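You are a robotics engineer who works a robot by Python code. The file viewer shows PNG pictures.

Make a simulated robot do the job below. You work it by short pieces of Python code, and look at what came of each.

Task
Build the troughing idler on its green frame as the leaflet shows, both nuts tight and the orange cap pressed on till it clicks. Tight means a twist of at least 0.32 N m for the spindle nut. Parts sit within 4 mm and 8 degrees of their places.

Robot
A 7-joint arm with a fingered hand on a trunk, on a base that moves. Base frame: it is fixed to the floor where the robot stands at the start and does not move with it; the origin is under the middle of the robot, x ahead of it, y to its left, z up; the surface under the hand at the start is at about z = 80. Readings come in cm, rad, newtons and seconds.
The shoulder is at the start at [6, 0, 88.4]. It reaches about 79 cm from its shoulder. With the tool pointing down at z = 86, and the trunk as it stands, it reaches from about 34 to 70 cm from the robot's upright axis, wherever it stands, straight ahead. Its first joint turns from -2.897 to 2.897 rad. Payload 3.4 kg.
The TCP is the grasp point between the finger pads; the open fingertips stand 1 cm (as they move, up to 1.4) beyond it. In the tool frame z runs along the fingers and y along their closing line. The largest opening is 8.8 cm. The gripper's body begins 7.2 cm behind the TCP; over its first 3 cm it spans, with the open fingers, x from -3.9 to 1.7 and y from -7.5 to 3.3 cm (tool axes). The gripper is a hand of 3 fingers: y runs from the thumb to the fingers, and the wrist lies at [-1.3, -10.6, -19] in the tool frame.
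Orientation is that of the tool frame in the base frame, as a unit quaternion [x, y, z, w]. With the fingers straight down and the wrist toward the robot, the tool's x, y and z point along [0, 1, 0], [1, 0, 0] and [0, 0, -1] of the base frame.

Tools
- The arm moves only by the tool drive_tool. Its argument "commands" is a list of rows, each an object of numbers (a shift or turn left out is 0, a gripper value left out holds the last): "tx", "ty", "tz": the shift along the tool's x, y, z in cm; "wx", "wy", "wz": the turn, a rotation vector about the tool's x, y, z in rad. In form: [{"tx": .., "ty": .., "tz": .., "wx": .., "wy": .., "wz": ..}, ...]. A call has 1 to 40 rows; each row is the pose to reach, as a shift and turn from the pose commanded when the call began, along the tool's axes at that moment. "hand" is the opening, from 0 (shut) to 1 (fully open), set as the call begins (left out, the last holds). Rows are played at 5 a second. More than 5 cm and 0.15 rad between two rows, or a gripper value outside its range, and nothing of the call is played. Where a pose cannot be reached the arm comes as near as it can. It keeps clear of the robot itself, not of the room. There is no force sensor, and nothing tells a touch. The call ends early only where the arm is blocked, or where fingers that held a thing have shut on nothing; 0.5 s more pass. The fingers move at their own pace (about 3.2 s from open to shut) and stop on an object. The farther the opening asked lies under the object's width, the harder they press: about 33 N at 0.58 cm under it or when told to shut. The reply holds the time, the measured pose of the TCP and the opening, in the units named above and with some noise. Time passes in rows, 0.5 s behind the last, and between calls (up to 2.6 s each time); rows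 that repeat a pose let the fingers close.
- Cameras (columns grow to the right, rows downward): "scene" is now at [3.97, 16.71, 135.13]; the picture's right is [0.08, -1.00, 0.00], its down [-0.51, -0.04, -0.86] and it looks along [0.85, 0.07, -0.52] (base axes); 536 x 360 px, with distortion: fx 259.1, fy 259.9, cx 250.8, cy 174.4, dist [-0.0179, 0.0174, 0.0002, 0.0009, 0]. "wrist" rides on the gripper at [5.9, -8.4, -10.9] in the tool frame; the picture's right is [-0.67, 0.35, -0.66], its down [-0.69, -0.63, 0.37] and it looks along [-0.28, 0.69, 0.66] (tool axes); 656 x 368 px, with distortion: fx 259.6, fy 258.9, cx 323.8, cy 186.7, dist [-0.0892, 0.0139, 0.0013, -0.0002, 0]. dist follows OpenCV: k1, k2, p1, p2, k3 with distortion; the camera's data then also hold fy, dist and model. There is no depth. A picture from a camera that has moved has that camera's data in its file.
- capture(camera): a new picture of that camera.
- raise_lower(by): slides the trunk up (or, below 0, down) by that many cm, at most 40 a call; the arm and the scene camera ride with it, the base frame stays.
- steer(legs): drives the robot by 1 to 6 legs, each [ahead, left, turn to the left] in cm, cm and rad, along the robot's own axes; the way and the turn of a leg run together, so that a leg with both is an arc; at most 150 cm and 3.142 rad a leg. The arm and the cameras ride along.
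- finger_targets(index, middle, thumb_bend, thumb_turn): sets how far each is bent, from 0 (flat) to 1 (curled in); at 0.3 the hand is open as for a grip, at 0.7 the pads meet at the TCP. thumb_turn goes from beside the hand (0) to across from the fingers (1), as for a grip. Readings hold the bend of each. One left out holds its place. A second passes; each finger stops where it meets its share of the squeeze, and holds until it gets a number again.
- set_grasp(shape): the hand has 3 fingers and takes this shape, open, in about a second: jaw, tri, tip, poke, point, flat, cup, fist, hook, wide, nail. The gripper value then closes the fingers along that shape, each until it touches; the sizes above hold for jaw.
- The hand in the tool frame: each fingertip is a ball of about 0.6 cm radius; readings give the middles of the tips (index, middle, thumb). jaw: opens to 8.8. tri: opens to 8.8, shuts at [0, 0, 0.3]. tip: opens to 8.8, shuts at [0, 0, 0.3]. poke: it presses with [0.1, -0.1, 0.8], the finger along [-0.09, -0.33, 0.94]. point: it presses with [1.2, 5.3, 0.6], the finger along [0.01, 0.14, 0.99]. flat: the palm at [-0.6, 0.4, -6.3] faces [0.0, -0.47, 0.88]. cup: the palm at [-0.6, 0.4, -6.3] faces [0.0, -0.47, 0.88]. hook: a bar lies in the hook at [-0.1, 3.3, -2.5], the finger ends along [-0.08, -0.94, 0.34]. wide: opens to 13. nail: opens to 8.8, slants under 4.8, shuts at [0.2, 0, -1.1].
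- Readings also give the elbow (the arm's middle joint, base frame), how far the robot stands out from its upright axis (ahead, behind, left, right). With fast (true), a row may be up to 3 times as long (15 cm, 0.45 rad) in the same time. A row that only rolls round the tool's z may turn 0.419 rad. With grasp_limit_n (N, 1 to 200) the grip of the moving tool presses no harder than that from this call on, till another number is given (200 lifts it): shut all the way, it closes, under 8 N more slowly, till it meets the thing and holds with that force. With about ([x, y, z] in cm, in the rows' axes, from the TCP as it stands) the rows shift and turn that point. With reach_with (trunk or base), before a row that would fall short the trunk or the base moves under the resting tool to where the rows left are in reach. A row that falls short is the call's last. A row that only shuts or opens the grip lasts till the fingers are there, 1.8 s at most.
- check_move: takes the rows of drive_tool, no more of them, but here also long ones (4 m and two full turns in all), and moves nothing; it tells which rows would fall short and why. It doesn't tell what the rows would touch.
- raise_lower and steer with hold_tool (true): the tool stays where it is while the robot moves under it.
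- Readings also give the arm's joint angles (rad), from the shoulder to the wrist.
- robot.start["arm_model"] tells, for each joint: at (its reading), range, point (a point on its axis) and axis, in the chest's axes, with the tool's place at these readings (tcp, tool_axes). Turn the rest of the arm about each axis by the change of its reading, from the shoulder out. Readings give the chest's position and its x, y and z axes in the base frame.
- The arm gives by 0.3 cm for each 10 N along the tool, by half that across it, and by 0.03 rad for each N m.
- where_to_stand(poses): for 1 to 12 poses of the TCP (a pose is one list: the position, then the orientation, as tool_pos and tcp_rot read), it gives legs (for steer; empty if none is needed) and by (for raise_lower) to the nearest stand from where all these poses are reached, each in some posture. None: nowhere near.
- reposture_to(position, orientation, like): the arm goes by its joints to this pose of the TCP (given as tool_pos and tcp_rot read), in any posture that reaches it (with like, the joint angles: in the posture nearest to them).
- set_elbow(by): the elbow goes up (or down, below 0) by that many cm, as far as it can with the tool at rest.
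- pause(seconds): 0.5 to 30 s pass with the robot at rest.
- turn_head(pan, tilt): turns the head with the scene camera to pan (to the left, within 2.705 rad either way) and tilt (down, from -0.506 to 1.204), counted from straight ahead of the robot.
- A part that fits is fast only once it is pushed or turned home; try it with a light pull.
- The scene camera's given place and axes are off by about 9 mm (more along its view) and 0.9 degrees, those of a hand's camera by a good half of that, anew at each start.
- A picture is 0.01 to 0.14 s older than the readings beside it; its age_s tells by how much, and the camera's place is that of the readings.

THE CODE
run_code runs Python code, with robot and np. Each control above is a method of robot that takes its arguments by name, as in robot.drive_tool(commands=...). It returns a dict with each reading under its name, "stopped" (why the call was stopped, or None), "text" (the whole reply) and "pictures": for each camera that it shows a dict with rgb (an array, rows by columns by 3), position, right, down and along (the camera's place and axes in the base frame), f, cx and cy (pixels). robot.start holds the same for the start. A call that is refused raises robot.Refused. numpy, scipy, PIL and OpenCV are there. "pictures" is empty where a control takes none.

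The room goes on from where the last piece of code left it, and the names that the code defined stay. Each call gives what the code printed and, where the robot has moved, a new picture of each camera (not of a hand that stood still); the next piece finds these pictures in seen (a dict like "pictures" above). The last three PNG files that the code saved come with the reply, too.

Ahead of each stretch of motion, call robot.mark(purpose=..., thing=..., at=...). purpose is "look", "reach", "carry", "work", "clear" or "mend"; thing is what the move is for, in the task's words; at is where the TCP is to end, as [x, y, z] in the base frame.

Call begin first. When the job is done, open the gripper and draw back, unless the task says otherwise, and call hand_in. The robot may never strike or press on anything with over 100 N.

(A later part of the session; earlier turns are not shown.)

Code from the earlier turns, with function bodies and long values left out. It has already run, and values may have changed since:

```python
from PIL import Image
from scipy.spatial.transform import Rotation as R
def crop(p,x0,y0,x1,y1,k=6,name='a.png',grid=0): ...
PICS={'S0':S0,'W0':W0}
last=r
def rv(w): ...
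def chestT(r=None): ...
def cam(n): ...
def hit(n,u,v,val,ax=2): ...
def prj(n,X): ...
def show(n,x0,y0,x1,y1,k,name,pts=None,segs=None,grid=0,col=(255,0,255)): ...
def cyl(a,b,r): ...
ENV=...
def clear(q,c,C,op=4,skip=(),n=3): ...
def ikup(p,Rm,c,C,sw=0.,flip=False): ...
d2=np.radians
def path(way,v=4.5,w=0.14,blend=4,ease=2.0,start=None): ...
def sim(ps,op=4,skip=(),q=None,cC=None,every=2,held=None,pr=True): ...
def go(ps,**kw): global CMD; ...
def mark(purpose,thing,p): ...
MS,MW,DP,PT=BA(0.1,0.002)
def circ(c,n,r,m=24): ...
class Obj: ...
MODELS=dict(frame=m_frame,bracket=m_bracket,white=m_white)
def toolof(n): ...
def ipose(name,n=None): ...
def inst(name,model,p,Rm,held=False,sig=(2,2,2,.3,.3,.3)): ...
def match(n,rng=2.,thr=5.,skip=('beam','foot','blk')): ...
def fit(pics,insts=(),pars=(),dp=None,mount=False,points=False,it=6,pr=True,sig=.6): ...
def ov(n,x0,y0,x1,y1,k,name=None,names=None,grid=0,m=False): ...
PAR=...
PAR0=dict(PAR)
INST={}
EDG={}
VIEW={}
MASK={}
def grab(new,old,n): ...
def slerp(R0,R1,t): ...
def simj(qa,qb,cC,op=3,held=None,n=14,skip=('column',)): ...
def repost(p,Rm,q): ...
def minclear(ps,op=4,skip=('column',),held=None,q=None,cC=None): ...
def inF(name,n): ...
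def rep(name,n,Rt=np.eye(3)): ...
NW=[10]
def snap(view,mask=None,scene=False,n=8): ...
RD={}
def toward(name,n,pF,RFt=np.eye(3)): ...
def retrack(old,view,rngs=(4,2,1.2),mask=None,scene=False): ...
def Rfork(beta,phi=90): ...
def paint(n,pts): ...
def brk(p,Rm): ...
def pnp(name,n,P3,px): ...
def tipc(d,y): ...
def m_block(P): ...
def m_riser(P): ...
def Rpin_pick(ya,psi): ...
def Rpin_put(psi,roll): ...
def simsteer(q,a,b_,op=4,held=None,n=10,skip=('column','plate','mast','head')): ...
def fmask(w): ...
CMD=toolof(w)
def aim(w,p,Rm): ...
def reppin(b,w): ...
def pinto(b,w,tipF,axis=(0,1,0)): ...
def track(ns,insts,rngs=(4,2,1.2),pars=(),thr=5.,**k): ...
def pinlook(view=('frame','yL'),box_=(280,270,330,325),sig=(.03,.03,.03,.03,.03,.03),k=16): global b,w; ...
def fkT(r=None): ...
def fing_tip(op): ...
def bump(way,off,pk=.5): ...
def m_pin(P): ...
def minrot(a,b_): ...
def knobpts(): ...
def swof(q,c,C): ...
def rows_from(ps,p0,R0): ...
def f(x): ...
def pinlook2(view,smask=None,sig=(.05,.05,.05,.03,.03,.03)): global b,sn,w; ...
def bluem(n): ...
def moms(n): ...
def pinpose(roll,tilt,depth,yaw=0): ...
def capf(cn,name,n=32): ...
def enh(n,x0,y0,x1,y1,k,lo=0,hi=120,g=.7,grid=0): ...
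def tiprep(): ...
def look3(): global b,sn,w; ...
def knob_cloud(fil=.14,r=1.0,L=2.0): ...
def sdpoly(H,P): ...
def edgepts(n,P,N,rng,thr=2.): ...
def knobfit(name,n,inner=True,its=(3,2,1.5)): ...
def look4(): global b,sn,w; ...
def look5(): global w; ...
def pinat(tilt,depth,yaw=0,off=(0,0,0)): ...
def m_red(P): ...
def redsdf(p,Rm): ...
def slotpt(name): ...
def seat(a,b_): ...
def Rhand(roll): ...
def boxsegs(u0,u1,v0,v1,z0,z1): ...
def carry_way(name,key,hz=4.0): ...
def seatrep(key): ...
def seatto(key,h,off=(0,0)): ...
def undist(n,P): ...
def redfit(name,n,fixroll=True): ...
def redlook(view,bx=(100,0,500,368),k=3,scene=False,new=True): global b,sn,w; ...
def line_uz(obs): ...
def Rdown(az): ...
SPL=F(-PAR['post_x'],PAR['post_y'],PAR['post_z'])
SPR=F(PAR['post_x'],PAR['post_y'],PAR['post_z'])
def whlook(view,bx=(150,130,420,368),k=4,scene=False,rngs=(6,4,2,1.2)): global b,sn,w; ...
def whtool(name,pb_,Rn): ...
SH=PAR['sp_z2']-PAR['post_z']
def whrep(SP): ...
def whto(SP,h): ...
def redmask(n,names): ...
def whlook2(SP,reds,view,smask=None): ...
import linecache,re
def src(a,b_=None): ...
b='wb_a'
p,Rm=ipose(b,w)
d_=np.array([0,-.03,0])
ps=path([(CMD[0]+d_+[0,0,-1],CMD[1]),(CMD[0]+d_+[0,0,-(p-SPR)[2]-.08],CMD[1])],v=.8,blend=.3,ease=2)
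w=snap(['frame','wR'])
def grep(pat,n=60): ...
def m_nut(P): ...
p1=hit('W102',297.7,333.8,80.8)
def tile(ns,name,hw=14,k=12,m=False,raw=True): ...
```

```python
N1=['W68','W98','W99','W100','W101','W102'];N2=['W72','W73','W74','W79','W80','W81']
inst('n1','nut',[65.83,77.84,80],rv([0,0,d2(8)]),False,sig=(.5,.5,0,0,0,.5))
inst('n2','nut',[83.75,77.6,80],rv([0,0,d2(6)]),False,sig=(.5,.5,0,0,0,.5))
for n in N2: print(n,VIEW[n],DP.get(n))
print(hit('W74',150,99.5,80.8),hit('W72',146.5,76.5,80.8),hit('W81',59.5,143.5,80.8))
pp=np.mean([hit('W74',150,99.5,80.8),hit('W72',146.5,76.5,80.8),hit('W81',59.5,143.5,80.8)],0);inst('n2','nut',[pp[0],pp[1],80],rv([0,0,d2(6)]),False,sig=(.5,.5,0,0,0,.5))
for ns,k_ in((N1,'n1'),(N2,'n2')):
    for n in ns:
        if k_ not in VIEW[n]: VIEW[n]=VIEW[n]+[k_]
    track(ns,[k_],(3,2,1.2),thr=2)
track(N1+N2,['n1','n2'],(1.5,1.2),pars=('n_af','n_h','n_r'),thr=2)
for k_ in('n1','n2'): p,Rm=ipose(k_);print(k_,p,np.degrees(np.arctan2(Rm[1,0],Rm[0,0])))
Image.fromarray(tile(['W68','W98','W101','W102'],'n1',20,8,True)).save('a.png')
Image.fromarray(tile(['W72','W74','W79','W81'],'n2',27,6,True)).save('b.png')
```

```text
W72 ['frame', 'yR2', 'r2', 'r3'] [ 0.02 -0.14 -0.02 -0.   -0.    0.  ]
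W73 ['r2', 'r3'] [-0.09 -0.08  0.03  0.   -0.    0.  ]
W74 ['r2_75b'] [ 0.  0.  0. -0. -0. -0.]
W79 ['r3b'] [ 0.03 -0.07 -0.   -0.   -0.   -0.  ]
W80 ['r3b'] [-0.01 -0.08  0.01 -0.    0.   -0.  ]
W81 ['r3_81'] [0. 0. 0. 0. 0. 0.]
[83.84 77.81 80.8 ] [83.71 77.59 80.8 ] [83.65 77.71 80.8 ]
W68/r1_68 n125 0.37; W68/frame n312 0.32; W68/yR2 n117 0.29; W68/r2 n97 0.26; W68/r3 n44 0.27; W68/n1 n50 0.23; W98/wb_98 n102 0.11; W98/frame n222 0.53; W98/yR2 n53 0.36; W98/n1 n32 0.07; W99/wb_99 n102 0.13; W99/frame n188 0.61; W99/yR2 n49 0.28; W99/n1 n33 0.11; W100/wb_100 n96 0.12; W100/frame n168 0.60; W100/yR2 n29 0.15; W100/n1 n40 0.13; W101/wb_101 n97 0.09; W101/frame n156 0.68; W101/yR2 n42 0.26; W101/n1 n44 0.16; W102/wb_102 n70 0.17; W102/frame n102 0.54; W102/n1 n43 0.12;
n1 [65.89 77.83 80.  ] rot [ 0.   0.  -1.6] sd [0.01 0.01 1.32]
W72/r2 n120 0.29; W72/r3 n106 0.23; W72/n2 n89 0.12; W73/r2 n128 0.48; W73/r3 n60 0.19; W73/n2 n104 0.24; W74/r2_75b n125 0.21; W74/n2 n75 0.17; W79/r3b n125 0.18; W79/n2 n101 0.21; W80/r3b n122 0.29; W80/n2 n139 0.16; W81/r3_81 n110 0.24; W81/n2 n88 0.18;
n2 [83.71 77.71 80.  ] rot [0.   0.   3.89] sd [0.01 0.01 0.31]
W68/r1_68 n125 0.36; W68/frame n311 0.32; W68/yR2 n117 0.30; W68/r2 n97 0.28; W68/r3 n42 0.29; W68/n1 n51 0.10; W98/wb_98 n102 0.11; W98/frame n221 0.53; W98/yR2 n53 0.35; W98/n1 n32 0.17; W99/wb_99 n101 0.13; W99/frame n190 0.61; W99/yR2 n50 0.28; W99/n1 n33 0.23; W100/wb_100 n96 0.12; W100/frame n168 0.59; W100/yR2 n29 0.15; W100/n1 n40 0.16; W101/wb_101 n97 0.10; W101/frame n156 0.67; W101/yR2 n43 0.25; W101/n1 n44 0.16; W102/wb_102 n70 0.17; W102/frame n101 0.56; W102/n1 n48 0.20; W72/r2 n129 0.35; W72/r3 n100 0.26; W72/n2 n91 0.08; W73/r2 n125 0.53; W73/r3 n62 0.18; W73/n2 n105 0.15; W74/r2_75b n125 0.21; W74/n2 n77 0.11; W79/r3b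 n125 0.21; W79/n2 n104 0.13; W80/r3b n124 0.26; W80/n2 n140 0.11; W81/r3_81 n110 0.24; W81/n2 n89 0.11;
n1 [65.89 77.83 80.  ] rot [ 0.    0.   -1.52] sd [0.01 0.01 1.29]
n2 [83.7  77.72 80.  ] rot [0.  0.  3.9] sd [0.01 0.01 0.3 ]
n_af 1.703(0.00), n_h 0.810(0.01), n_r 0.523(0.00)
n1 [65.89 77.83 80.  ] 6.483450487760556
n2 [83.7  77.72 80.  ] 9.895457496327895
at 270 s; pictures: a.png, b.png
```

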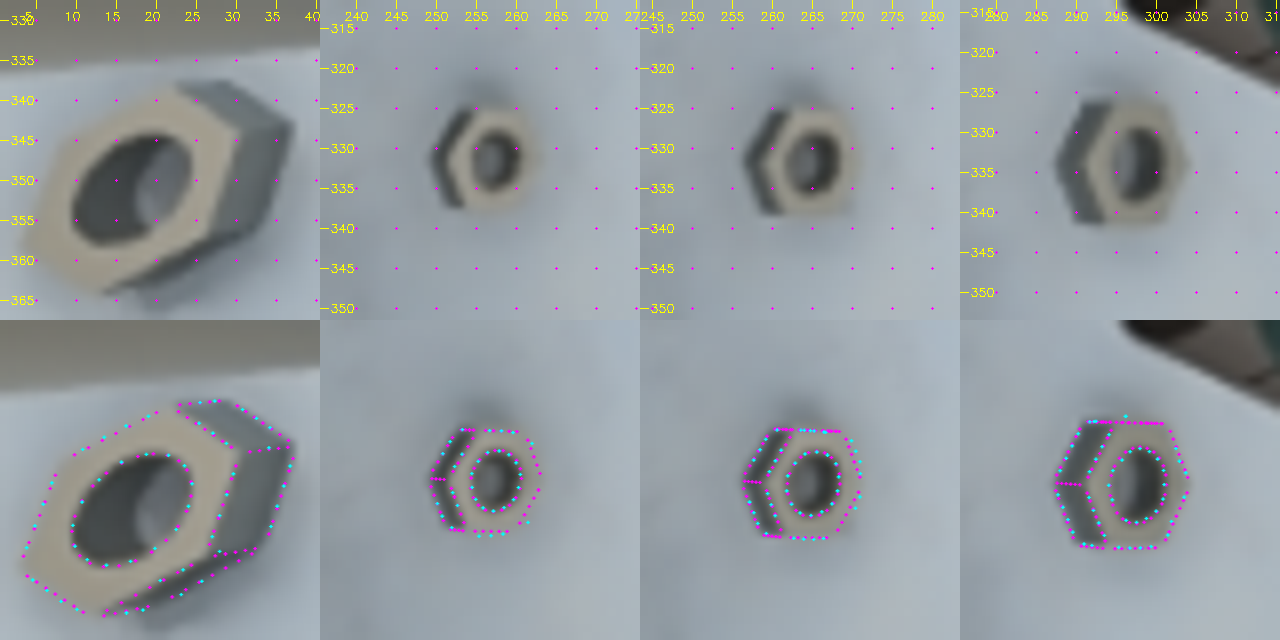

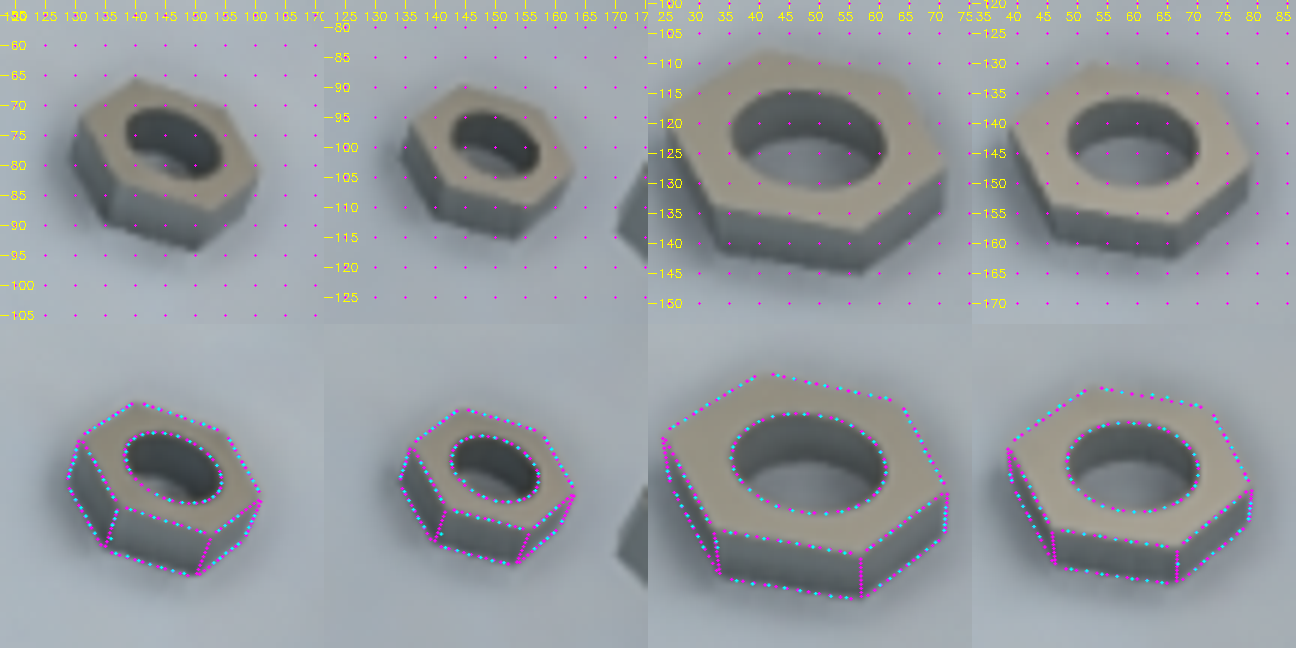

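```python
c,C=chestT();RNG=np.array([j['range'] for j in robot.start['arm_model']['joints']]) if 'joints' in robot.start['arm_model'] else None
print(RNG if RNG is not None else robot.start['arm_model'])
PN1=ipose('n1')[0];PN2=ipose('n2')[0];NC=np.array([-.2,0,0])
def opt(p,Rm,flip,op=3,skip=('column','table'),sws=np.arange(-.6,1.3,.2)):
    out=[]
    for sw in sws:
        q,L=ikup(p,Rm,c,C,sw,flip);mg=np.min(np.minimum(q-RNG[:,0],RNG[:,1]-q));cl=clear(q,c,C,op,skip,1)[0]
        if mg>.03 and L<56.9: out.append((round(sw,1),round(mg,2),cl))
    return round(L,1),out
for nm,P_,a0 in(('n1',PN1,36.5),('n2',PN2,39.9)):
    for az in a0+np.arange(-120,121,30):
        for flip in(0,1):
            L,o=opt(P_+[0,0,.95]-Rdown(az)@NC,Rdown(az),flip)
            if o: print(nm,az,'flip',flip,L,'sw',o[0][0],o[-1][0],'best',max(o,key=lambda t:t[2][0]+min(t[1],.3)))
            else: print(nm,az,flip,L,'-')
```

```text
{'at': [-0.67614, -0.26232, 0.15341, 1.81916, -0.46216, 1.1596, 0.92817], 'range': [[-2.86234, 2.86234], [-1.46608, 2.05949], [-2.56563, 2.56563], [0.03491, 2.56563], [-2.86234, 2.86234], [-2.00713, 2.00713], [-3.00197, 3.00197]], 'point': [[6.05, -0.06, -15.32], [6.06, -0.07, 0.03], [4.49, -1.34, 7.58], [3.04, -1.86, 26.06], [9.66, 5.5, 29.59], [23.99, 21.01, 29.83], [28.2, 21.02, 24.23]], 'axis': [[-0.0007, 0.0008, -1.0], [-0.6258, 0.78, 0.001], [-0.2016, -0.163, 0.9658], [-0.7336, 0.6785, -0.0386], [0.6787, 0.7344, 0.0112], [-0.6406, 0.5993, -0.4801], [0.6006, 0.0014, -0.7996]], 'slides': [False, False, False, False, False, False, False], 'tcp': [34.55, 22.31, 10.83], 'tool_axes': [[-0.0008, 1.0, 0.0011], [1.0, 0.0008, -0.0016], [-0.0016, 0.0011, -1.0]]}
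Traceback (most recent call last):
  File "code204", line 13, in <module>
    L,o=opt(P_+[0,0,.95]-Rdown(az)@NC,Rdown(az),flip)
        ~~~^^^^^^^^^^^^^^^^^^^^^^^^^^^^^^^^^^^^^^^^^^
  File "code204", line 7, in opt
    q,L=ikup(p,Rm,c,C,sw,flip);mg=np.min(np.minimum(q-RNG[:,0],RNG[:,1]-q));cl=clear(q,c,C,op,skip,1)[0]
                                                      ~~~^^^^^
TypeError: 'NoneType' object is not subscriptable
at 270 s; pictures: none, as the robot has not moved
```

```python
RNG=np.array(robot.start['arm_model']['range'])
grep(r'\bRNG\b|\bNC\b|\bopt\(|\bN1\b|\bN2\b',12)
for nm,P_,a0 in(('n1',PN1,36.5),('n2',PN2,39.9)):
    for az in a0+np.arange(-120,121,30):
        for flip in(0,1):
            L,o=opt(P_+[0,0,.95]-Rdown(az)@NC,Rdown(az),flip)
            if o: print(nm,round(az,1),'flip',flip,L,'sw',o[0][0],o[-1][0],'best',max(o,key=lambda t:t[2][0]+min(t[1],.3)))
            else: print(nm,round(az,1),flip,L,'-')
```

```text
code133 22         a=np.linspace(0,2*np.pi,90,endpoint=False);RC=np.c_[.97*np.cos(a),.97*np.sin(a),-1.95+0*a];Q=prj(n,p+RC@Rm.T);t=np.roll(Q,-1,0)-np.roll(Q,1,0);N2=np.c_[t[:,1],-t[:,0]];N2/=np.linalg.norm(N2,axis=1)[:,None];ok=sdp
code133 23         E2=edgepts(n,Q[ok],N2[ok],rng,1.)
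code203 0 N1=['W68','W98','W99','W100','W101','W102'];N2=['W72','W73','W74','W79','W80','W81']
code203 3 for n in N2: print(n,VIEW[n],DP.get(n))
code203 6 for ns,k_ in((N1,'n1'),(N2,'n2')):
code203 10 track(N1+N2,['n1','n2'],(1.5,1.2),pars=('n_af','n_h','n_r'),thr=2)
code204 0 c,C=chestT();RNG=np.array([j['range'] for j in robot.start['arm_model']['joints']]) if 'joints' in robot.start['arm_model'] else None
code204 1 print(RNG if RNG is not None else robot.start['arm_model'])
code204 2 PN1=ipose('n1')[0];PN2=ipose('n2')[0];NC=np.array([-.2,0,0])
code204 3 def opt(p,Rm,flip,op=3,skip=('column','table'),sws=np.arange(-.6,1.3,.2)):
code204 6         q,L=ikup(p,Rm,c,C,sw,flip);mg=np.min(np.minimum(q-RNG[:,0],RNG[:,1]-q));cl=clear(q,c,C,op,skip,1)[0]
code204 12             L,o=opt(P_+[0,0,.95]-Rdown(az)@NC,Rdown(az),flip)
code205 0 RNG=np.array(robot.start['arm_model']['range'])
n1 -83.5 0 60.5 -
n1 -83.5 1 60.5 -
n1 -53.5 flip 0 55.7 sw -0.6 1.2 best (np.float64(0.4), np.float64(0.66), (4.6, 'cradle', 'fing'))
n1 -53.5 flip 1 55.7 sw -0.6 1.2 best (np.float64(1.2), np.float64(0.34), (4.6, 'cradle', 'fing'))
n1 -23.5 flip 0 50.3 sw -0.6 1.2 best (np.float64(0.4), np.float64(0.89), (5.3, 'wR', 'hand1'))
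n1 -23.5 flip 1 50.3 sw -0.6 1.2 best (np.float64(1.2), np.float64(0.45), (5.3, 'wR', 'hand1'))
n1 6.5 flip 0 45.8 sw -0.6 1.2 best (np.float64(-0.2), np.float64(1.01), (-0.1, 'wR', 'hand0'))
n1 6.5 flip 1 45.8 sw -0.6 1.2 best (np.float64(-0.2), np.float64(1.02), (-0.1, 'wR', 'hand0'))
n1 36.5 flip 0 43.8 sw -0.6 1.2 best (np.float64(-0.6), np.float64(0.87), (-4.9, 'wR', 'hand0'))
n1 36.5 flip 1 43.8 sw -0.6 1.2 best (np.float64(-0.6), np.float64(0.91), (-4.9, 'wR', 'hand0'))
n1 66.5 flip 0 45.2 sw -0.6 1.2 best (np.float64(-0.6), np.float64(0.95), (-1.9, 'wR', 'hand0'))
n1 66.5 flip 1 45.2 sw -0.6 1.2 best (np.float64(-0.2), np.float64(0.96), (-1.9, 'wR', 'hand0'))
n1 96.5 flip 0 49.3 sw -0.6 1.2 best (np.float64(-0.4), np.float64(0.93), (-0.9, 'wR', 'cam'))
n1 96.5 flip 1 49.3 sw -0.4 1.2 best (np.float64(-0.2), np.float64(0.47), (-0.9, 'wR', 'cam'))
n1 126.5 flip 0 54.7 sw -0.6 1.2 best (np.float64(0.6), np.float64(0.68), (2.0, 'leaf', 'upper'))
n1 126.5 flip 1 54.7 sw -0.2 1.2 best (np.float64(0.6), np.float64(0.68), (2.0, 'leaf', 'upper'))
n1 156.5 0 59.7 -
n1 156.5 1 59.7 -
n2 -80.1 0 71.7 -
n2 -80.1 1 71.7 -
n2 -50.1 0 66.4 -
n2 -50.1 1 66.4 -
n2 -20.1 0 61.2 -
n2 -20.1 1 61.2 -
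n2 9.9 0 57.8 -
n2 9.9 1 57.8 -
n2 39.9 0 57.4 -
n2 39.9 1 57.4 -
n2 69.9 0 60.2 -
n2 69.9 1 60.2 -
n2 99.9 0 65.1 -
n2 99.9 1 65.1 -
n2 129.9 0 70.5 -
n2 129.9 1 70.5 -
n2 159.9 0 75.0 -
n2 159.9 1 75.0 -
at 270 s; pictures: none, as the robot has not moved
```

```python
Rg=Rdown(-23.5);gp=PN1+[0,0,.95]-Rg@NC
qa=sim([(CMD[0]+[0,0,3],CMD[1]),(CMD[0]+[0,0,6.5],CMD[1])],5.7,('column',),every=1)
for sw in(.4,):
    qb,L=ikup(gp+[0,0,9],Rg,c,C,sw,False);print(sw,qb,L);simj(qa,qb,(c,C),op=4)
for SP in(SPR,SPL):
  for sw in(0,.3):
    d=SP-(c+C@[6,0,0]);a0=np.degrees(np.arctan2(d[1],d[0]));print('SP',SP,a0,sw)
    for az in a0+np.arange(165,-166,-30):
        q,L=ikup(SP+[0,0,10]-Rdown(az)@NC,Rdown(az),c,C,sw,False);print(round(az),q,round(L,1),clear(q,c,C,3,('column','wR','wL','spR','spL'),1))
```

```text
0 [ 56.69  68.34 102.23] [ 0.19  0.66 -1.12  1.73 -1.99 -1.57  0.84] e0.0 dq0.07 [(0.8, 'wR', 'tip'), (2.0, 'spR', 'tip')] 
1 [ 56.69  68.34 105.73] [ 0.16  0.61 -1.16  1.68 -2.03 -1.62  0.91] e0.0 dq0.07 [(3.3, 'spR', 'tip'), (4.0, 'wR', 'tip')] 
0.4 [ 0.26  0.95 -0.5   1.34 -0.32  0.84  1.64] 49.10377905984819
0.00 [ 56.69  68.34 105.73] z [ 0.01  0.   -1.  ] y [-0.64  0.77 -0.01] [(2.7, 'spR', 'tip'), (3.9, 'wR', 'tip')] 
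0.07 [ 59.38  72.36 104.87] z [ 0.11  0.07 -0.99] y [-0.54  0.84 -0.  ] [(3.6, 'spR', 'tip'), (3.6, 'wR', 'tip')] 
0.14 [ 62.01  76.08 104.51] z [ 0.2   0.13 -0.97] y [-0.41  0.91  0.03] [(6.2, 'wR', 'tip'), (7.0, 'spR', 'fing')] 
0.21 [ 64.54  79.33 104.49] z [ 0.27  0.17 -0.95] y [-0.27  0.96  0.09] [(7.9, 'spR', 'cam'), (8.0, 'leaf', 'sh')] 
0.29 [ 66.94  81.98 104.64] z [ 0.33  0.2  -0.92] y [-0.11  0.98  0.17] [(7.0, 'spR', 'cam'), (7.9, 'leaf', 'upper')] 
0.36 [ 69.16  83.95 104.79] z [ 0.38  0.21 -0.9 ] y [0.06 0.97 0.25] [(7.3, 'spR', 'cam'), (7.8, 'leaf', 'upper')] 
0.43 [ 71.15  85.21 104.74] z [ 0.41  0.21 -0.89] y [0.24 0.91 0.33] [(7.7, 'leaf', 'upper'), (8.6, 'spR', 'cam')] 
0.50 [ 72.8   85.76 104.35] z [ 0.43  0.2  -0.88] y [0.41 0.82 0.39] [(7.7, 'leaf', 'upper'), (8.8, 'wall', 'fing')] 
0.57 [ 74.02  85.66 103.49] z [ 0.43  0.18 -0.89] y [0.58 0.7  0.42] [(7.6, 'leaf', 'upper'), (9.2, 'wall', 'fing')] 
0.64 [ 74.68  85.   102.1 ] z [ 0.41  0.15 -0.9 ] y [0.73 0.54 0.42] [(7.5, 'leaf', 'upper'), (8.9, 'spR', 'hand0')] 
0.71 [ 74.66  83.92 100.2 ] z [ 0.37  0.12 -0.92] y [0.85 0.36 0.38] [(7.5, 'leaf', 'upper'), (8.4, 'spR', 'hand0')] 
0.79 [73.84 82.54 97.86] z [ 0.3   0.09 -0.95] y [0.93 0.17 0.32] [(7.4, 'leaf', 'upper'), (8.1, 'spR', 'hand0')] 
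0.86 [72.13 81.01 95.22] z [ 0.22  0.06 -0.97] y [ 0.97 -0.03  0.22] [(7.4, 'leaf', 'upper'), (7.6, 'wR', 'hand1')] 
0.93 [69.5  79.46 92.5 ] z [ 0.12  0.03 -0.99] y [ 0.97 -0.22  0.11] [(6.6, 'wR', 'hand2'), (7.3, 'leaf', 'upper')] 
1.00 [65.97 78.02 89.93] z [ 0. -0. -1.] y [ 0.92 -0.4   0.  ] [(5.6, 'wR', 'hand2'), (7.0, 'spR', 'hand2')] 
SP [56.99 68.24 92.94] 44.5006572329885 0
210 [ 0.83  0.73  0.    1.16  0.14  1.88 -2.91] 51.6 [(4.8, 'leaf', 'upper')]
180 [ 0.93  0.65  0.    1.29  0.38  1.73 -2.54] 49.8 [(5.2, 'leaf', 'upper')]
150 [ 1.02  0.5  -0.    1.53  0.56  1.47 -2.22] 46.1 [(6.6, 'leaf', 'upper')]
120 [ 1.06  0.31  0.    1.8   0.72  1.15 -1.92] 41.0 [(6.2, 'rR', 'tip')]
90 [ 1.04  0.12 -0.    2.05  0.82  0.79 -1.57] 35.8 [(6.2, 'rR', 'tip')]
60 [ 0.92 -0.02  0.    2.21  0.62  0.41 -0.89] 32.0 [(6.7, 'rR', 'tip')]
30 [ 0.73 -0.04  0.    2.24 -0.55  0.37  0.77] 31.3 [(7.5, 'rR', 'tip')]
0 [ 0.58  0.06 -0.    2.12 -0.83  0.76  1.56] 34.1 [(7.2, 'rR', 'tip')]
-30 [ 0.52  0.24 -0.    1.9  -0.73  1.13  1.94] 39.0 [(6.4, 'rR', 'tip')]
-60 [ 0.54  0.43 -0.    1.63 -0.56  1.45  2.25] 44.2 [(6.0, 'rR', 'tip')]
-90 [ 0.62  0.59  0.    1.38 -0.36  1.71  2.58] 48.6 [(6.1, 'rR', 'tip')]
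-120 [ 0.72  0.71  0.    1.2  -0.12  1.88  2.96] 51.1 [(5.5, 'leaf', 'upper')]
SP [56.99 68.24 92.94] 44.5006572329885 0.3
210 [ 0.57  0.76 -0.43  1.16  0.35  1.92 -3.07] 51.6 [(5.8, 'leaf', 'upper')]
180 [ 0.62  0.69 -0.47  1.29  0.6   1.81 -2.69] 49.8 [(6.0, 'leaf', 'upper')]
150 [ 0.59  0.56 -0.57  1.53  0.8   1.59 -2.36] 46.1 [(6.7, 'rR', 'tip')]
120 [ 0.39  0.41 -0.79  1.8   0.98  1.31 -2.07] 41.0 [(6.2, 'rR', 'tip')]
90 [-0.07  0.31 -1.21  2.05  1.11  0.98 -1.74] 35.8 [(6.2, 'rR', 'tip')]
60 [-0.66  0.28 -1.68  2.21  1.09  0.59 -1.23] 32.0 [(6.7, 'rR', 'tip')]
30 [-0.94  0.29 -1.77  2.24  0.3   0.34  0.05] 31.3 [(7.5, 'rR', 'tip')]
0 [-0.73  0.29 -1.41  2.12 -0.41  0.61  1.25] 34.1 [(7.2, 'rR', 'tip')]
-30 [-0.29  0.36 -0.93  1.9  -0.43  1.01  1.73] 39.0 [(6.4, 'rR', 'tip')]
-60 [ 0.04  0.5  -0.64  1.63 -0.31  1.37  2.07] 44.2 [(6.0, 'rR', 'tip')]
-90 [ 0.27  0.65 -0.5   1.38 -0.13  1.67  2.41] 48.6 [(6.1, 'rR', 'tip')]
-120 [ 0.45  0.75 -0.44  1.2   0.09  1.87  2.8 ] 51.1 [(6.1, 'rR', 'tip')]
SP [ 6.99 68.28 92.94] 127.40334869154695 0
292 [-0.62  0.54 -0.    1.47  0.14  1.77 -2.93] 47.1 [(6.3, 'rL', 'tip')]
262 [-0.5   0.47 -0.    1.57  0.37  1.64 -2.58] 45.4 [(6.3, 'rL', 'tip')]
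232 [-0.41  0.34  0.    1.77  0.56  1.42 -2.27] 41.7 [(6.3, 'rL', 'tip')]
202 [-0.35  0.16 -0.    2.    0.73  1.13 -1.98] 36.8 [(6.7, 'rL', 'tip')]
172 [-0.38 -0.03  0.    2.23  0.84  0.79 -1.63] 31.6 [(7.5, 'rL', 'tip')]
142 [-0.51 -0.19  0.    2.39  0.64  0.41 -0.93] 27.8 [(7.1, 'rL', 'tip')]
112 [-0.73 -0.22  0.    2.41 -0.56  0.38  0.8 ] 27.1 [(6.5, 'rL', 'tip')]
82 [-0.9  -0.1   0.    2.3  -0.84  0.77  1.61] 29.9 [(6.3, 'rL', 'tip')]
52 [-0.96  0.09 -0.    2.09 -0.73  1.12  2.  ] 34.8 [(6.7, 'rL', 'tip')]
22 [-0.93  0.27  0.    1.85 -0.55  1.41  2.31] 40.0 [(7.4, 'rL', 'tip')]
-8 [-0.85  0.43  0.    1.64 -0.34  1.64  2.63] 44.2 [(7.6, 'rL', 'tip')]
-38 [-0.74  0.52 -0.    1.49 -0.11  1.77  2.98] 46.7 [(6.8, 'rL', 'tip')]
SP [ 6.99 68.28 92.94] 127.40334869154695 0.3
292 [-1.01  0.59 -0.54  1.47  0.33  1.81 -3.12] 47.1 [(6.3, 'rL', 'tip')]
262 [-0.96  0.54 -0.6   1.57  0.57  1.73 -2.76] 45.4 [(6.3, 'rL', 'tip')]
232 [-1.03  0.43 -0.75  1.77  0.79  1.55 -2.44] 41.7 [(6.3, 'rL', 'tip')]
202 [-1.36  0.32 -1.11  2.    0.97  1.31 -2.14] 36.8 [(6.7, 'rL', 'tip')]
172 [-2.01  0.29 -1.73  2.23  1.12  0.99 -1.8 ] 31.6 [(5.2, 'mast', 'elb')]
142 [-2.61  0.34 -2.19  2.39  1.1   0.61 -1.27] 27.8 [(2.9, 'mast', 'elb')]
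112 [ 0.25 -0.36  0.88  2.41  0.29  0.34  0.06] 27.1 [(3.3, 'mast', 'elb')]
82 [-2.76  0.3  -1.95  2.3  -0.43  0.61  1.29] 29.9 [(3.1, 'mast', 'elb')]
52 [-2.18  0.29 -1.33  2.09 -0.44  0.99  1.77] 34.8 [(2.7, 'mast', 'elb')]
22 [-1.67  0.39 -0.86  1.85 -0.3   1.32  2.11] 40.0 [(4.6, 'mast', 'elb')]
-8 [-1.35  0.5  -0.64  1.64 -0.13  1.59  2.43] 44.2 [(7.5, 'mast', 'upper2')]
-38 [-1.14  0.58 -0.55  1.49  0.09  1.77  2.79] 46.7 [(6.8, 'rL', 'tip')]
at 270 s; pictures: none, as the robot has not moved
```

```python
go(path([(CMD[0]+[.1,.05,5.5],CMD[1]),(CMD[0]+[1,1,8],CMD[1])],v=3,blend=1.5,ease=2))
mark('reach','first spindle nut',gp)
qb,L=ikup(gp+[0,0,10],Rg,c,C,.25,False);print(qb)
repost(gp+[0,0,10],Rg,qb);c,C=chestT();print(swof(np.array(last['joint angles']),c,C))
psA=path([(gp+[0,0,2.2],Rg)],v=2,ease=2.5);print(minclear(psA,5),minclear([(gp,Rg)],3,('column','table')))
```

```text
!! ["joints allow a turn about the tool's z of: [2.094, -1.222]"]
stop None | tcpT [ 57.68  69.28 107.17] open 5.72 | robotT [28.38 34.14] 1.569 chest z 111.19 | q [0.204, 0.625, -1.134, 1.592, -2.018, -1.653, 0.96] t 271.3
  err [-0.01 -0.06 -0.06] deg [ 0.03 -0.25 -0.06] elbow [ 34.85  55.7  131.83] tips [[0.57, 3.42, 0.24], [-0.9, 3.48, 0.29], [0.01, -3.57, 0.28]]
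[ 0.37  0.89 -0.32  1.34 -0.51  0.89  1.73]
stop None | tcpT [66.04 77.95 90.97] open 5.72 | robotT [28.38 34.14] 1.569 chest z 111.28 | q [0.365, 0.89, -0.332, 1.347, -0.504, 0.888, 1.73] t 274.5
(np.float64(0.2558938183692023), array([ 37.63,  60.82, 125.16]))
{'arm': (2.2, 'table', 'tip', 5), 'held': (99,), 'e': np.float64(0.01), 'dq': np.float64(0.04), 'q': array([ 0.37,  1.08, -0.33,  1.3 , -0.51,  0.78,  1.82])} {'arm': (5.2, 'wR', 'fore', 0), 'held': (99,), 'e': np.float64(0.0), 'dq': np.float64(0.25), 'q': array([ 0.37,  1.14, -0.33,  1.26, -0.51,  0.76,  1.85])}
at 275 s; pictures: scene, wrist
```

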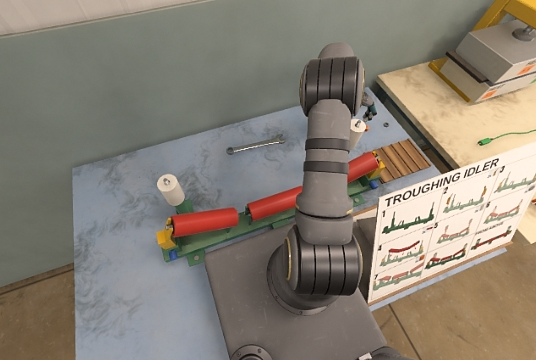

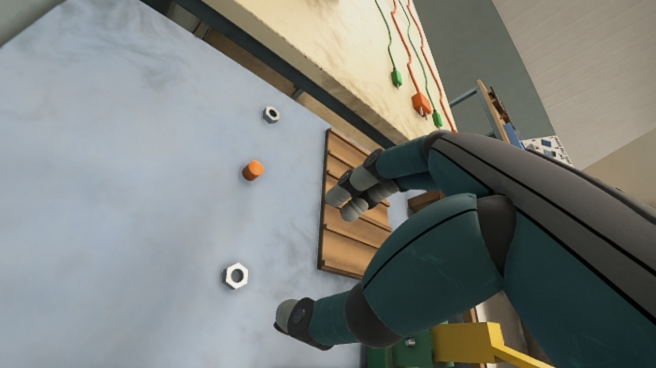

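```python
w=snap(['n1','n2']);capf('wrist',w,16);track([w],[],(4,3,2,1.2),thr=3);print(w,DP[w]);w104=w
go(path([aim(w,gp+[0,0,1.4],Rg)],v=2,ease=2.5),hand=.31)
w=snap(['n1','n2']);capf('wrist',w,16);track([w],[],(4,3,2,1.2),thr=3);print(w,DP[w]);pt,Rt=toolof(w);print('tool-gp',pt-gp,np.degrees(R.from_matrix(Rt@Rg.T).as_rotvec()));print('tips z',(pt+np.array(last['fingertips'])@Rt.T)[:,2]-80)
ov(w,220,100,420,330,4,'a.png',m=True)
```

```text
W104/n1 n84 0.22; W104/n2 n57 0.26;
W104 [-0.02 -0.12  0.02 -0.   -0.   -0.  ]
!! ["joints allow a turn about the tool's z of: [0.698, -2.793]"]
stop None | tcpT [65.87 78.11 82.33] open 2.78 | robotT [28.38 34.14] 1.569 chest z 111.28 | q [0.363, 1.103, -0.34, 1.285, -0.492, 0.764, 1.826] t 276.2
  err [-0.11  0.07 -0.01] deg [ 0.25 -0.   -0.07] elbow [ 38.31  62.97 120.23] tips [[0.5, 1.9, 0.42], [-0.88, 2.06, 0.27], [-0.02, -1.96, 0.24]]
W105/n1 n98 0.13; W105/n2 n63 0.19;
W105 [-0.02  0.02 -0.02  0.   -0.   -0.  ]
tool-gp [-0.03 -0.01  1.41] [ 0.32  0.03 -0.07]
tips z [1.94 2.08 2.12]
at 276 s; pictures: scene, wrist, a.png
```

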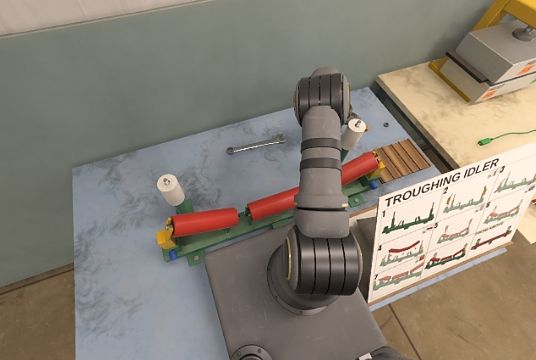

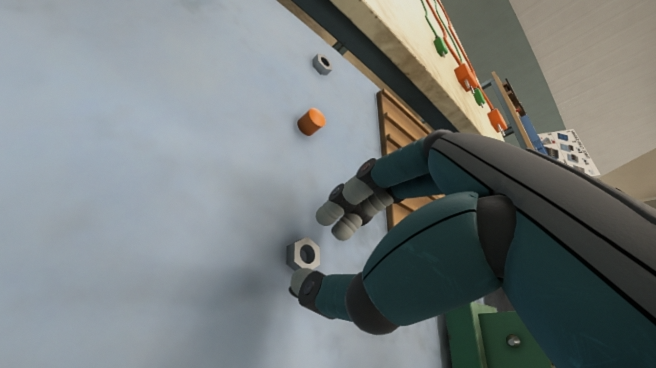

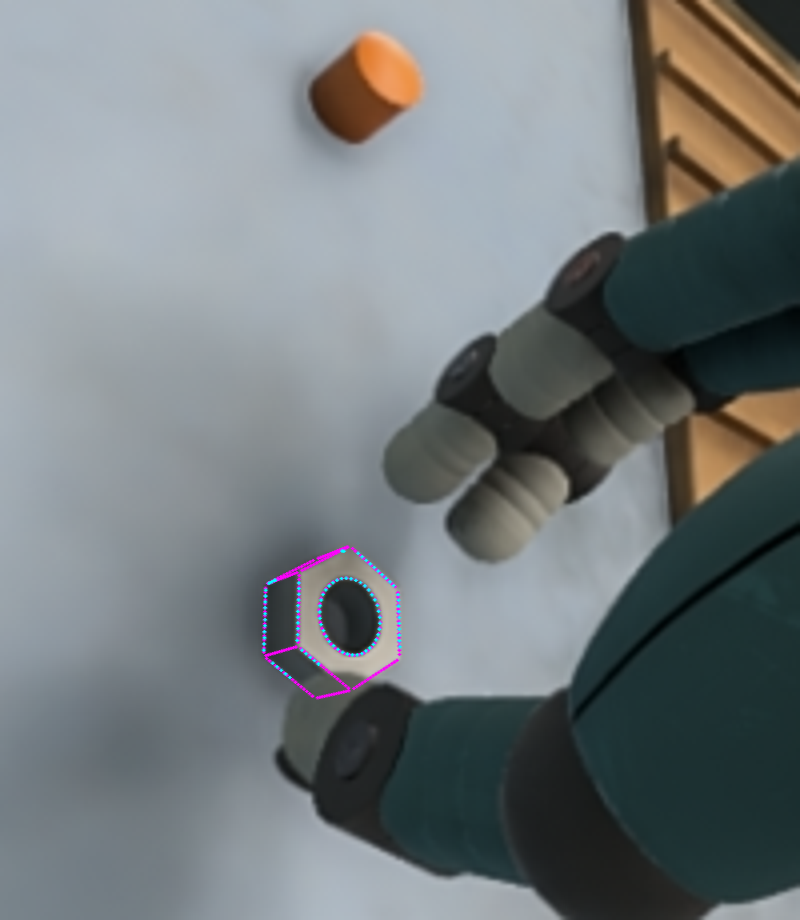

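```python
w105=w
tg=aim(w,gp+[0,0,-.03],Rg)
go(path([tg],v=.5,ease=1.5))
def tipshow(w,name='b.png',bx=(280,190,390,300),k=8):
    pt,Rt=toolof(w);cc=cam(w)[0];return show(w,*bx,k,name,segs=[circ(pt+Rt@t,pt+Rt@t-cc,.6) for t in np.array(RD[w]['fingertips'])])
w=snap(['n1','n2']);capf('wrist',w,16);track([w],[],(3,2,1.2),thr=3);pt,Rt=toolof(w);print('tool-gp',pt-gp,'nut in tool',Rt.T@(PN1-pt));print('tips z',(pt+np.array(last['fingertips'])@Rt.T)[:,2]-80)
assert np.abs(pt-gp).max()<.25
e_=gp+[0,0,-.03]-pt
go([(CMD[0]+e_*.7,CMD[1])]*6,hand=0,grasp_limit_n=10)
w=snap(['n2']);capf('wrist',w,16);DP[w]=DP['W%d'%(NW[0]-1)].copy();grab('na_a','n1',w);b='na_a';INST[b]['sig']=np.array([.3,.3,.3,.2,.2,.3]);VIEW[w]=['n2',b];track([w],[b],(4,3,2,1.2),thr=3)
ph,Rh=ipose(b);print('in hand',ph,Rh.round(2),'world',ipose(b,w)[0])
Image.fromarray(np.hstack([ov(w,280,190,390,300,6,m=True),tipshow(w,None,k=6)])).save('a.png')
```

```text
!! ["joints allow a turn about the tool's z of: [0.524, -2.793]"]
stop None | tcpT [65.8  78.21 81.13] open 2.78 | robotT [28.38 34.14] 1.569 chest z 111.28 | q [0.367, 1.148, -0.34, 1.248, -0.487, 0.766, 1.831] t 277.6
  err [-0.22  0.16  0.23] deg [ 0.12  0.2  -0.25] elbow [ 38.61  63.4  119.37] tips [[0.47, 1.92, 0.3], [-0.88, 2.06, 0.27], [-0.02, -1.96, 0.24]]
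W106/n1 n105 0.18; W106/n2 n60 0.19;
tool-gp [0.   0.07 0.07] nut in tool [-0.26  0.03  1.02]
tips z [0.72 0.75 0.78]
!! ["joints allow a turn about the tool's z of: [0.698, -2.793]"]
stop None | tcpT [65.84 78.2  80.87] open 1.47 | robotT [28.38 34.14] 1.569 chest z 111.28 | q [0.368, 1.15, -0.339, 1.25, -0.487, 0.763, 1.829] t 280.0
  err [-0.17  0.21  0.04] deg [ 0.19  0.29 -0.25] elbow [ 38.61  63.4  119.37] tips [[0.4, 0.89, 0.22], [-0.98, 1.26, 0.35], [0.09, -1.13, 0.27]]
W107/n2 n60 0.16; W107/na_a n12 0.38;
na_a [-0.16  0.02  0.98] rot [-0.08  0.57  3.58] sd [0.17 0.19 0.2  7.79 4.55 7.91]
in hand [-0.16  0.02  0.98] [[ 0.44  0.9  -0.01]
 [ 0.9  -0.44 -0.  ]
 [-0.01 -0.01 -1.  ]] world [65.8  77.9  79.98]
at 280 s; pictures: scene, wrist, a.png
```

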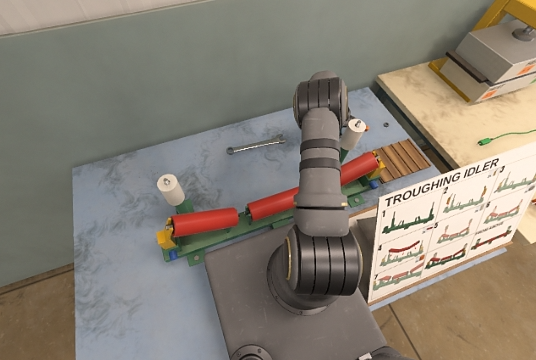

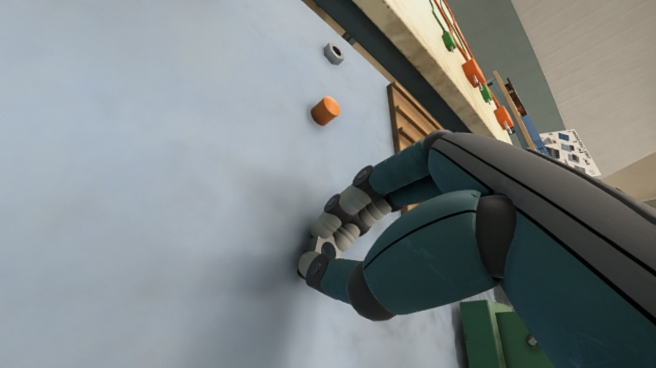

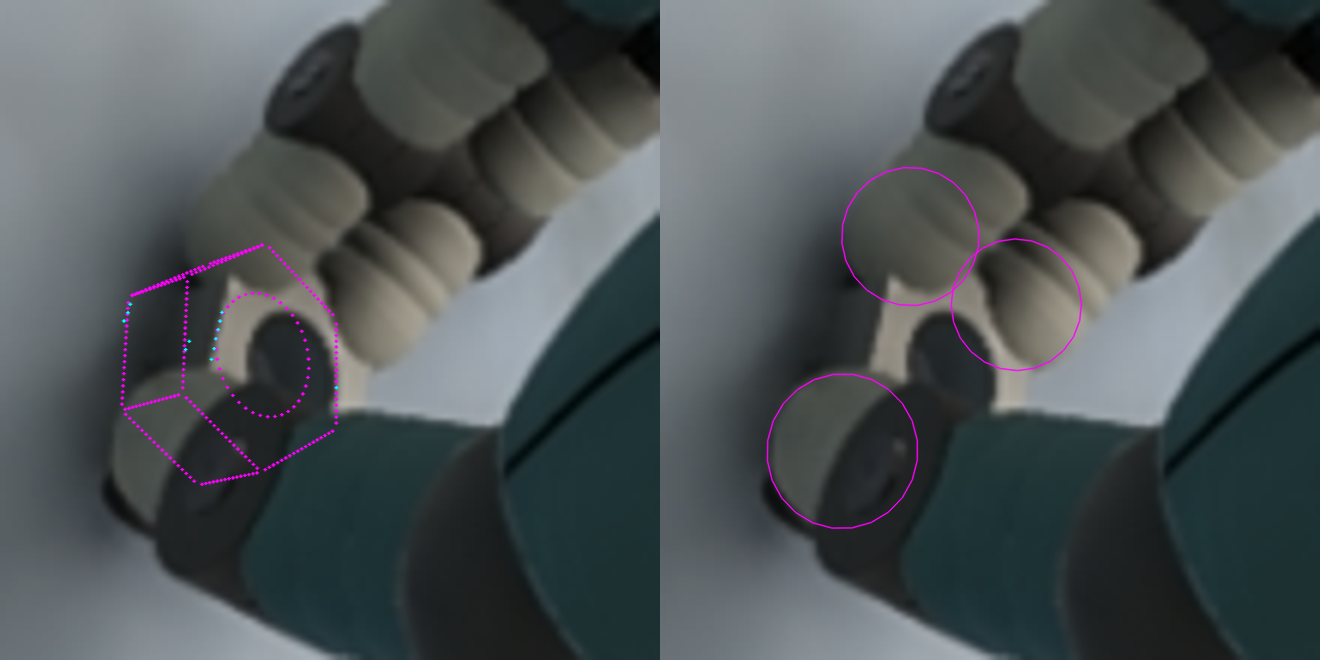

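```python
w107=w
a_=PICS[w]['fl'];g_=(255*(np.clip(a_/170,0,1))**.6).astype(np.uint8);crop(g_,295,222,350,272,20,'a.png',5)
```

```text
at 280 s; pictures: a.png
```

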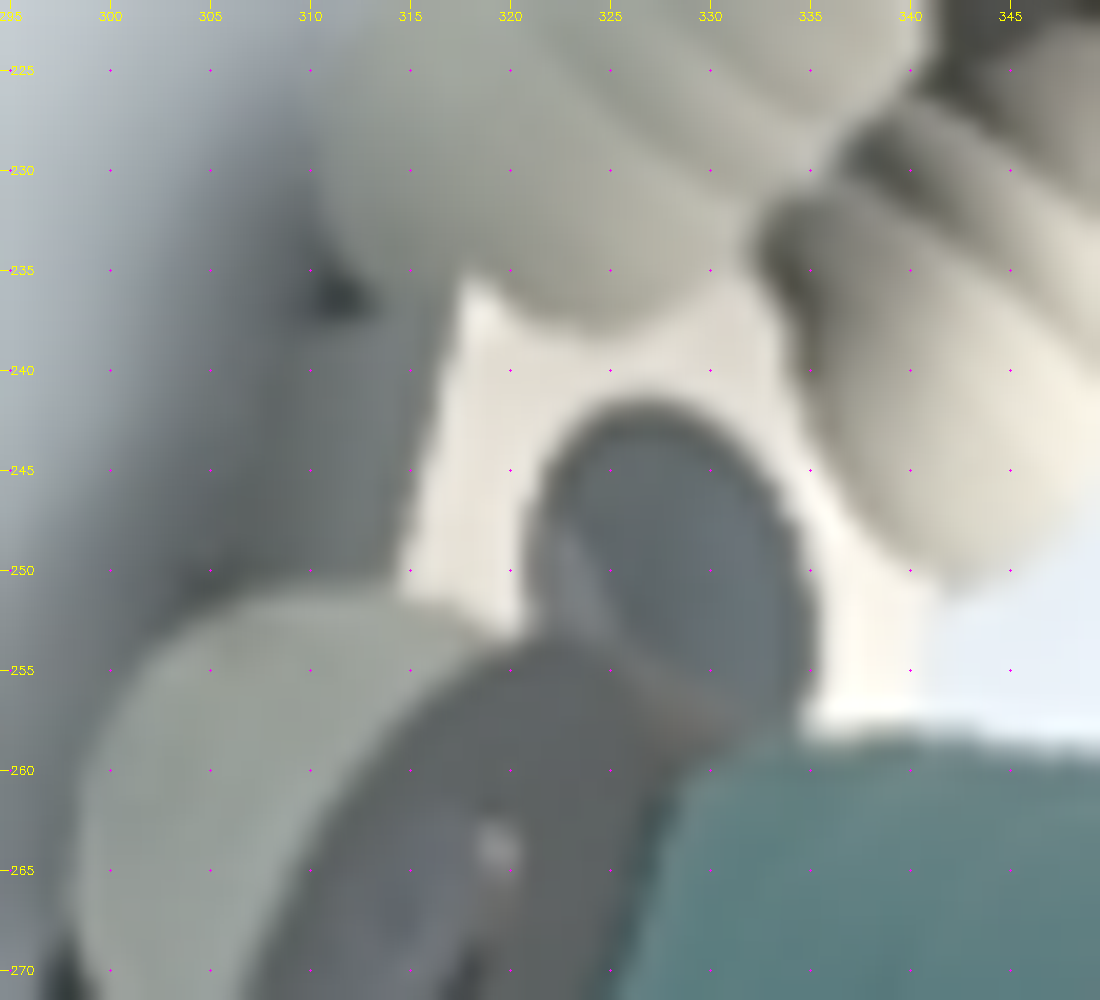

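```python
NMK=[[(309,220),(310,232),(315,235),(319,235),(321,239),(327,240),(332,238),(334,244),(338,250),(342,252),(352,250),(360,220)],[(295,262),(299,254),(304,250),(314,250),(320,252),(324,252),(332,257),(365,257),(365,300),(295,300)]]
ph_=hit(w,328,251.5,80.8);print(ph_-PN1)
inst('tmpn','nut',[ph_[0],ph_[1],80],rv([0,0,d2(-5)]),False,sig=(.3,.3,0,0,0,.5));VIEW[w]=['n2','tmpn'];MASK[w]=NMK;track([w],['tmpn'],(3,2,1.2),thr=2)
im1=ov(w,295,222,350,272,12,m=True)
grab('na_a','tmpn',w);b='na_a';INST[b]['sig']=np.array([.3,.3,.3,.3,.3,.3]);VIEW[w]=['n2',b];track([w],[b],(2,1.2,1.2),thr=2)
ph,Rh=ipose(b);print('in hand',ph,Rh.round(2),'world',ipose(b,w))
Image.fromarray(np.hstack([im1,ov(w,295,222,350,272,12,m=True)])).save('a.png')
```

```text
[-0.18 -0.24  0.8 ]
W107/n2 n60 0.16; W107/tmpn n42 0.07;
tmpn [65.71 77.59 80.  ] rot [ 0.    0.   -5.19] sd [0.05 0.04 2.15]
W107/n2 n60 0.16; W107/na_a n42 0.07;
na_a [-0.39 -0.03  0.83] rot [-0.58  1.45 -1.14] sd [0.07 0.1  0.12 3.1  1.2  2.86]
W107/n2 n60 0.16; W107/na_a n42 0.07;
na_a [-0.39 -0.03  0.83] rot [-0.59  1.46 -1.15] sd [0.07 0.1  0.12 3.11 1.2  2.86]
in hand [-0.39 -0.03  0.83] [[ 0.25  0.97 -0.03]
 [ 0.97 -0.25 -0.01]
 [-0.02 -0.03 -1.  ]] world (array([65.66, 77.71, 80.13]), array([[ 0.99,  0.16, -0.02],
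       [-0.16,  0.99, -0.02],
       [ 0.02,  0.02,  1.  ]]))
at 280 s; pictures: a.png
```

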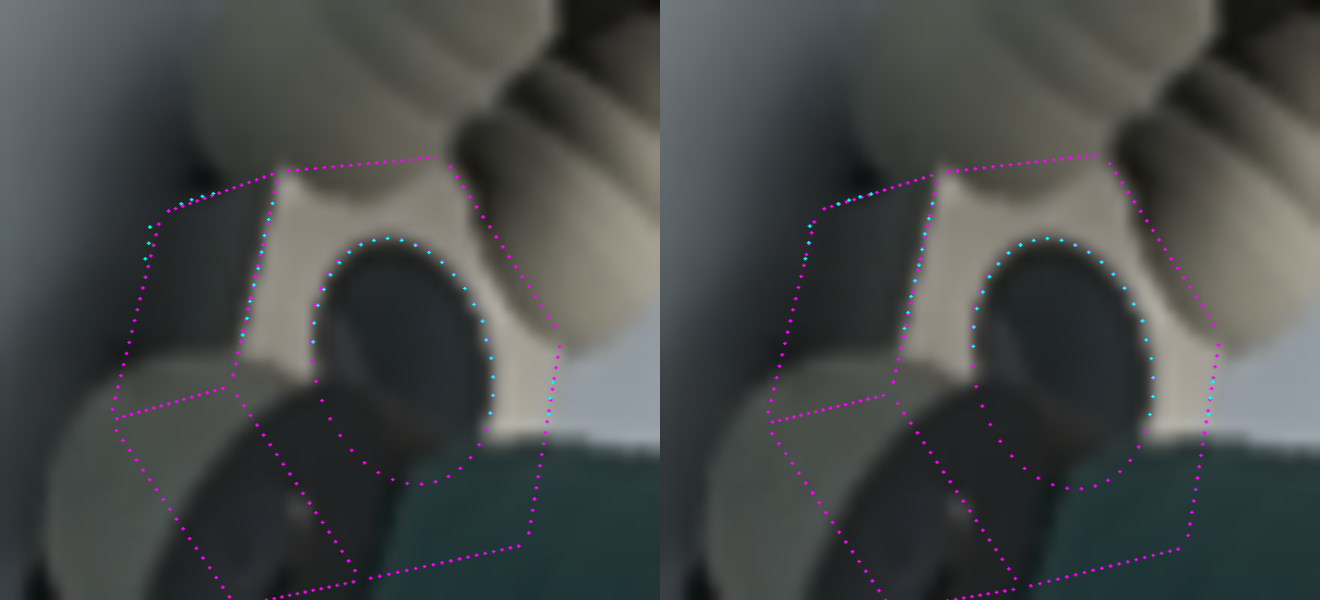

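```python
VIEW[w]=['n2','tmpn'];track([w],['tmpn'],(1.2,),thr=2);grab('na_a','tmpn',w);b='na_a';print(ipose(b)[0])
def nutlook(view=(),mask=None,sig=(.06,.06,.06,.04,.04,.1),rngs=(3,2,1.2),reds=(),bx=(290,215,360,280),k=10,extra=()):
    global b,w
    old=b;b=old.split('_')[0]+'_%d'%(NW[0]+1);inst(b,'nut',*ipose(old),True,sig=sig)
    w=snap([b]+list(view));capf('wrist',w,24);fm=fmask(w)
    if len(view):
        MASK[w]=fm+redmask(w,reds)+list(extra);track([w],[],rngs,thr=3);keep={k_:v for k_,v in EDG.items() if k_[0]==w and k_[1]!=b}
    else: keep={}
    MASK[w]=mask or NMK
    for rng in rngs:
        match(w,rng,2)
        for k_ in [k_ for k_ in EDG if k_[0]==w and k_[1]!=b]: EDG.pop(k_)
        EDG.update(keep);fit([w],[b],pr=rng==rngs[-1])
    ph,Rh=ipose(b);print('in hand',ph,'axis',Rh[:,2].round(3),'ang',np.degrees(np.arctan2(Rh[1,0],Rh[0,0])).round(1),'DP',DP[w][:3],np.degrees(DP[w][3:]))
    Image.fromarray(np.hstack([crop(PICS[w],*bx,k,None,10),ov(w,*bx,k,m=True)])).save('a.png')
mark('carry','first spindle nut',SPR+[0,0,SH+.9])
go(path([(CMD[0]+[0,0,4],CMD[1])],v=.9,ease=2))
nutlook()
```

```text
W107/n2 n60 0.16; W107/tmpn n42 0.07;
tmpn [65.71 77.59 80.  ] rot [ 0.    0.   -5.18] sd [0.05 0.04 2.15]
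[-0.49  0.06  0.95]
!! ["joints allow a turn about the tool's z of: [0.698, -1.222]"]
stop None | tcpT [65.93 78.05 84.82] open 0.98 | robotT [28.38 34.14] 1.569 chest z 111.28 | q [0.361, 1.042, -0.346, 1.306, -0.482, 0.799, 1.782] t 281.8
  err [-0.09  0.06 -0.01] deg [-0.13  0.24 -0.25] elbow [ 38.45  62.65 121.71] tips [[0.44, 0.83, 0.32], [-0.88, 1.21, 0.4], [-0.13, -1.09, 0.18]]
W108/na_108 n41 0.14;
na_108 [-0.48  0.01  1.02] rot [ 0.81  1.59 -2.56] sd [0.03 0.04 0.04 1.66 0.95 1.91]
in hand [-0.48  0.01  1.02] axis [-0.03  0.01 -1.  ] ang 74.2 DP [0. 0. 0.] [ 0.    0.01 -0.  ]
at 282 s; pictures: scene, wrist, a.png
```

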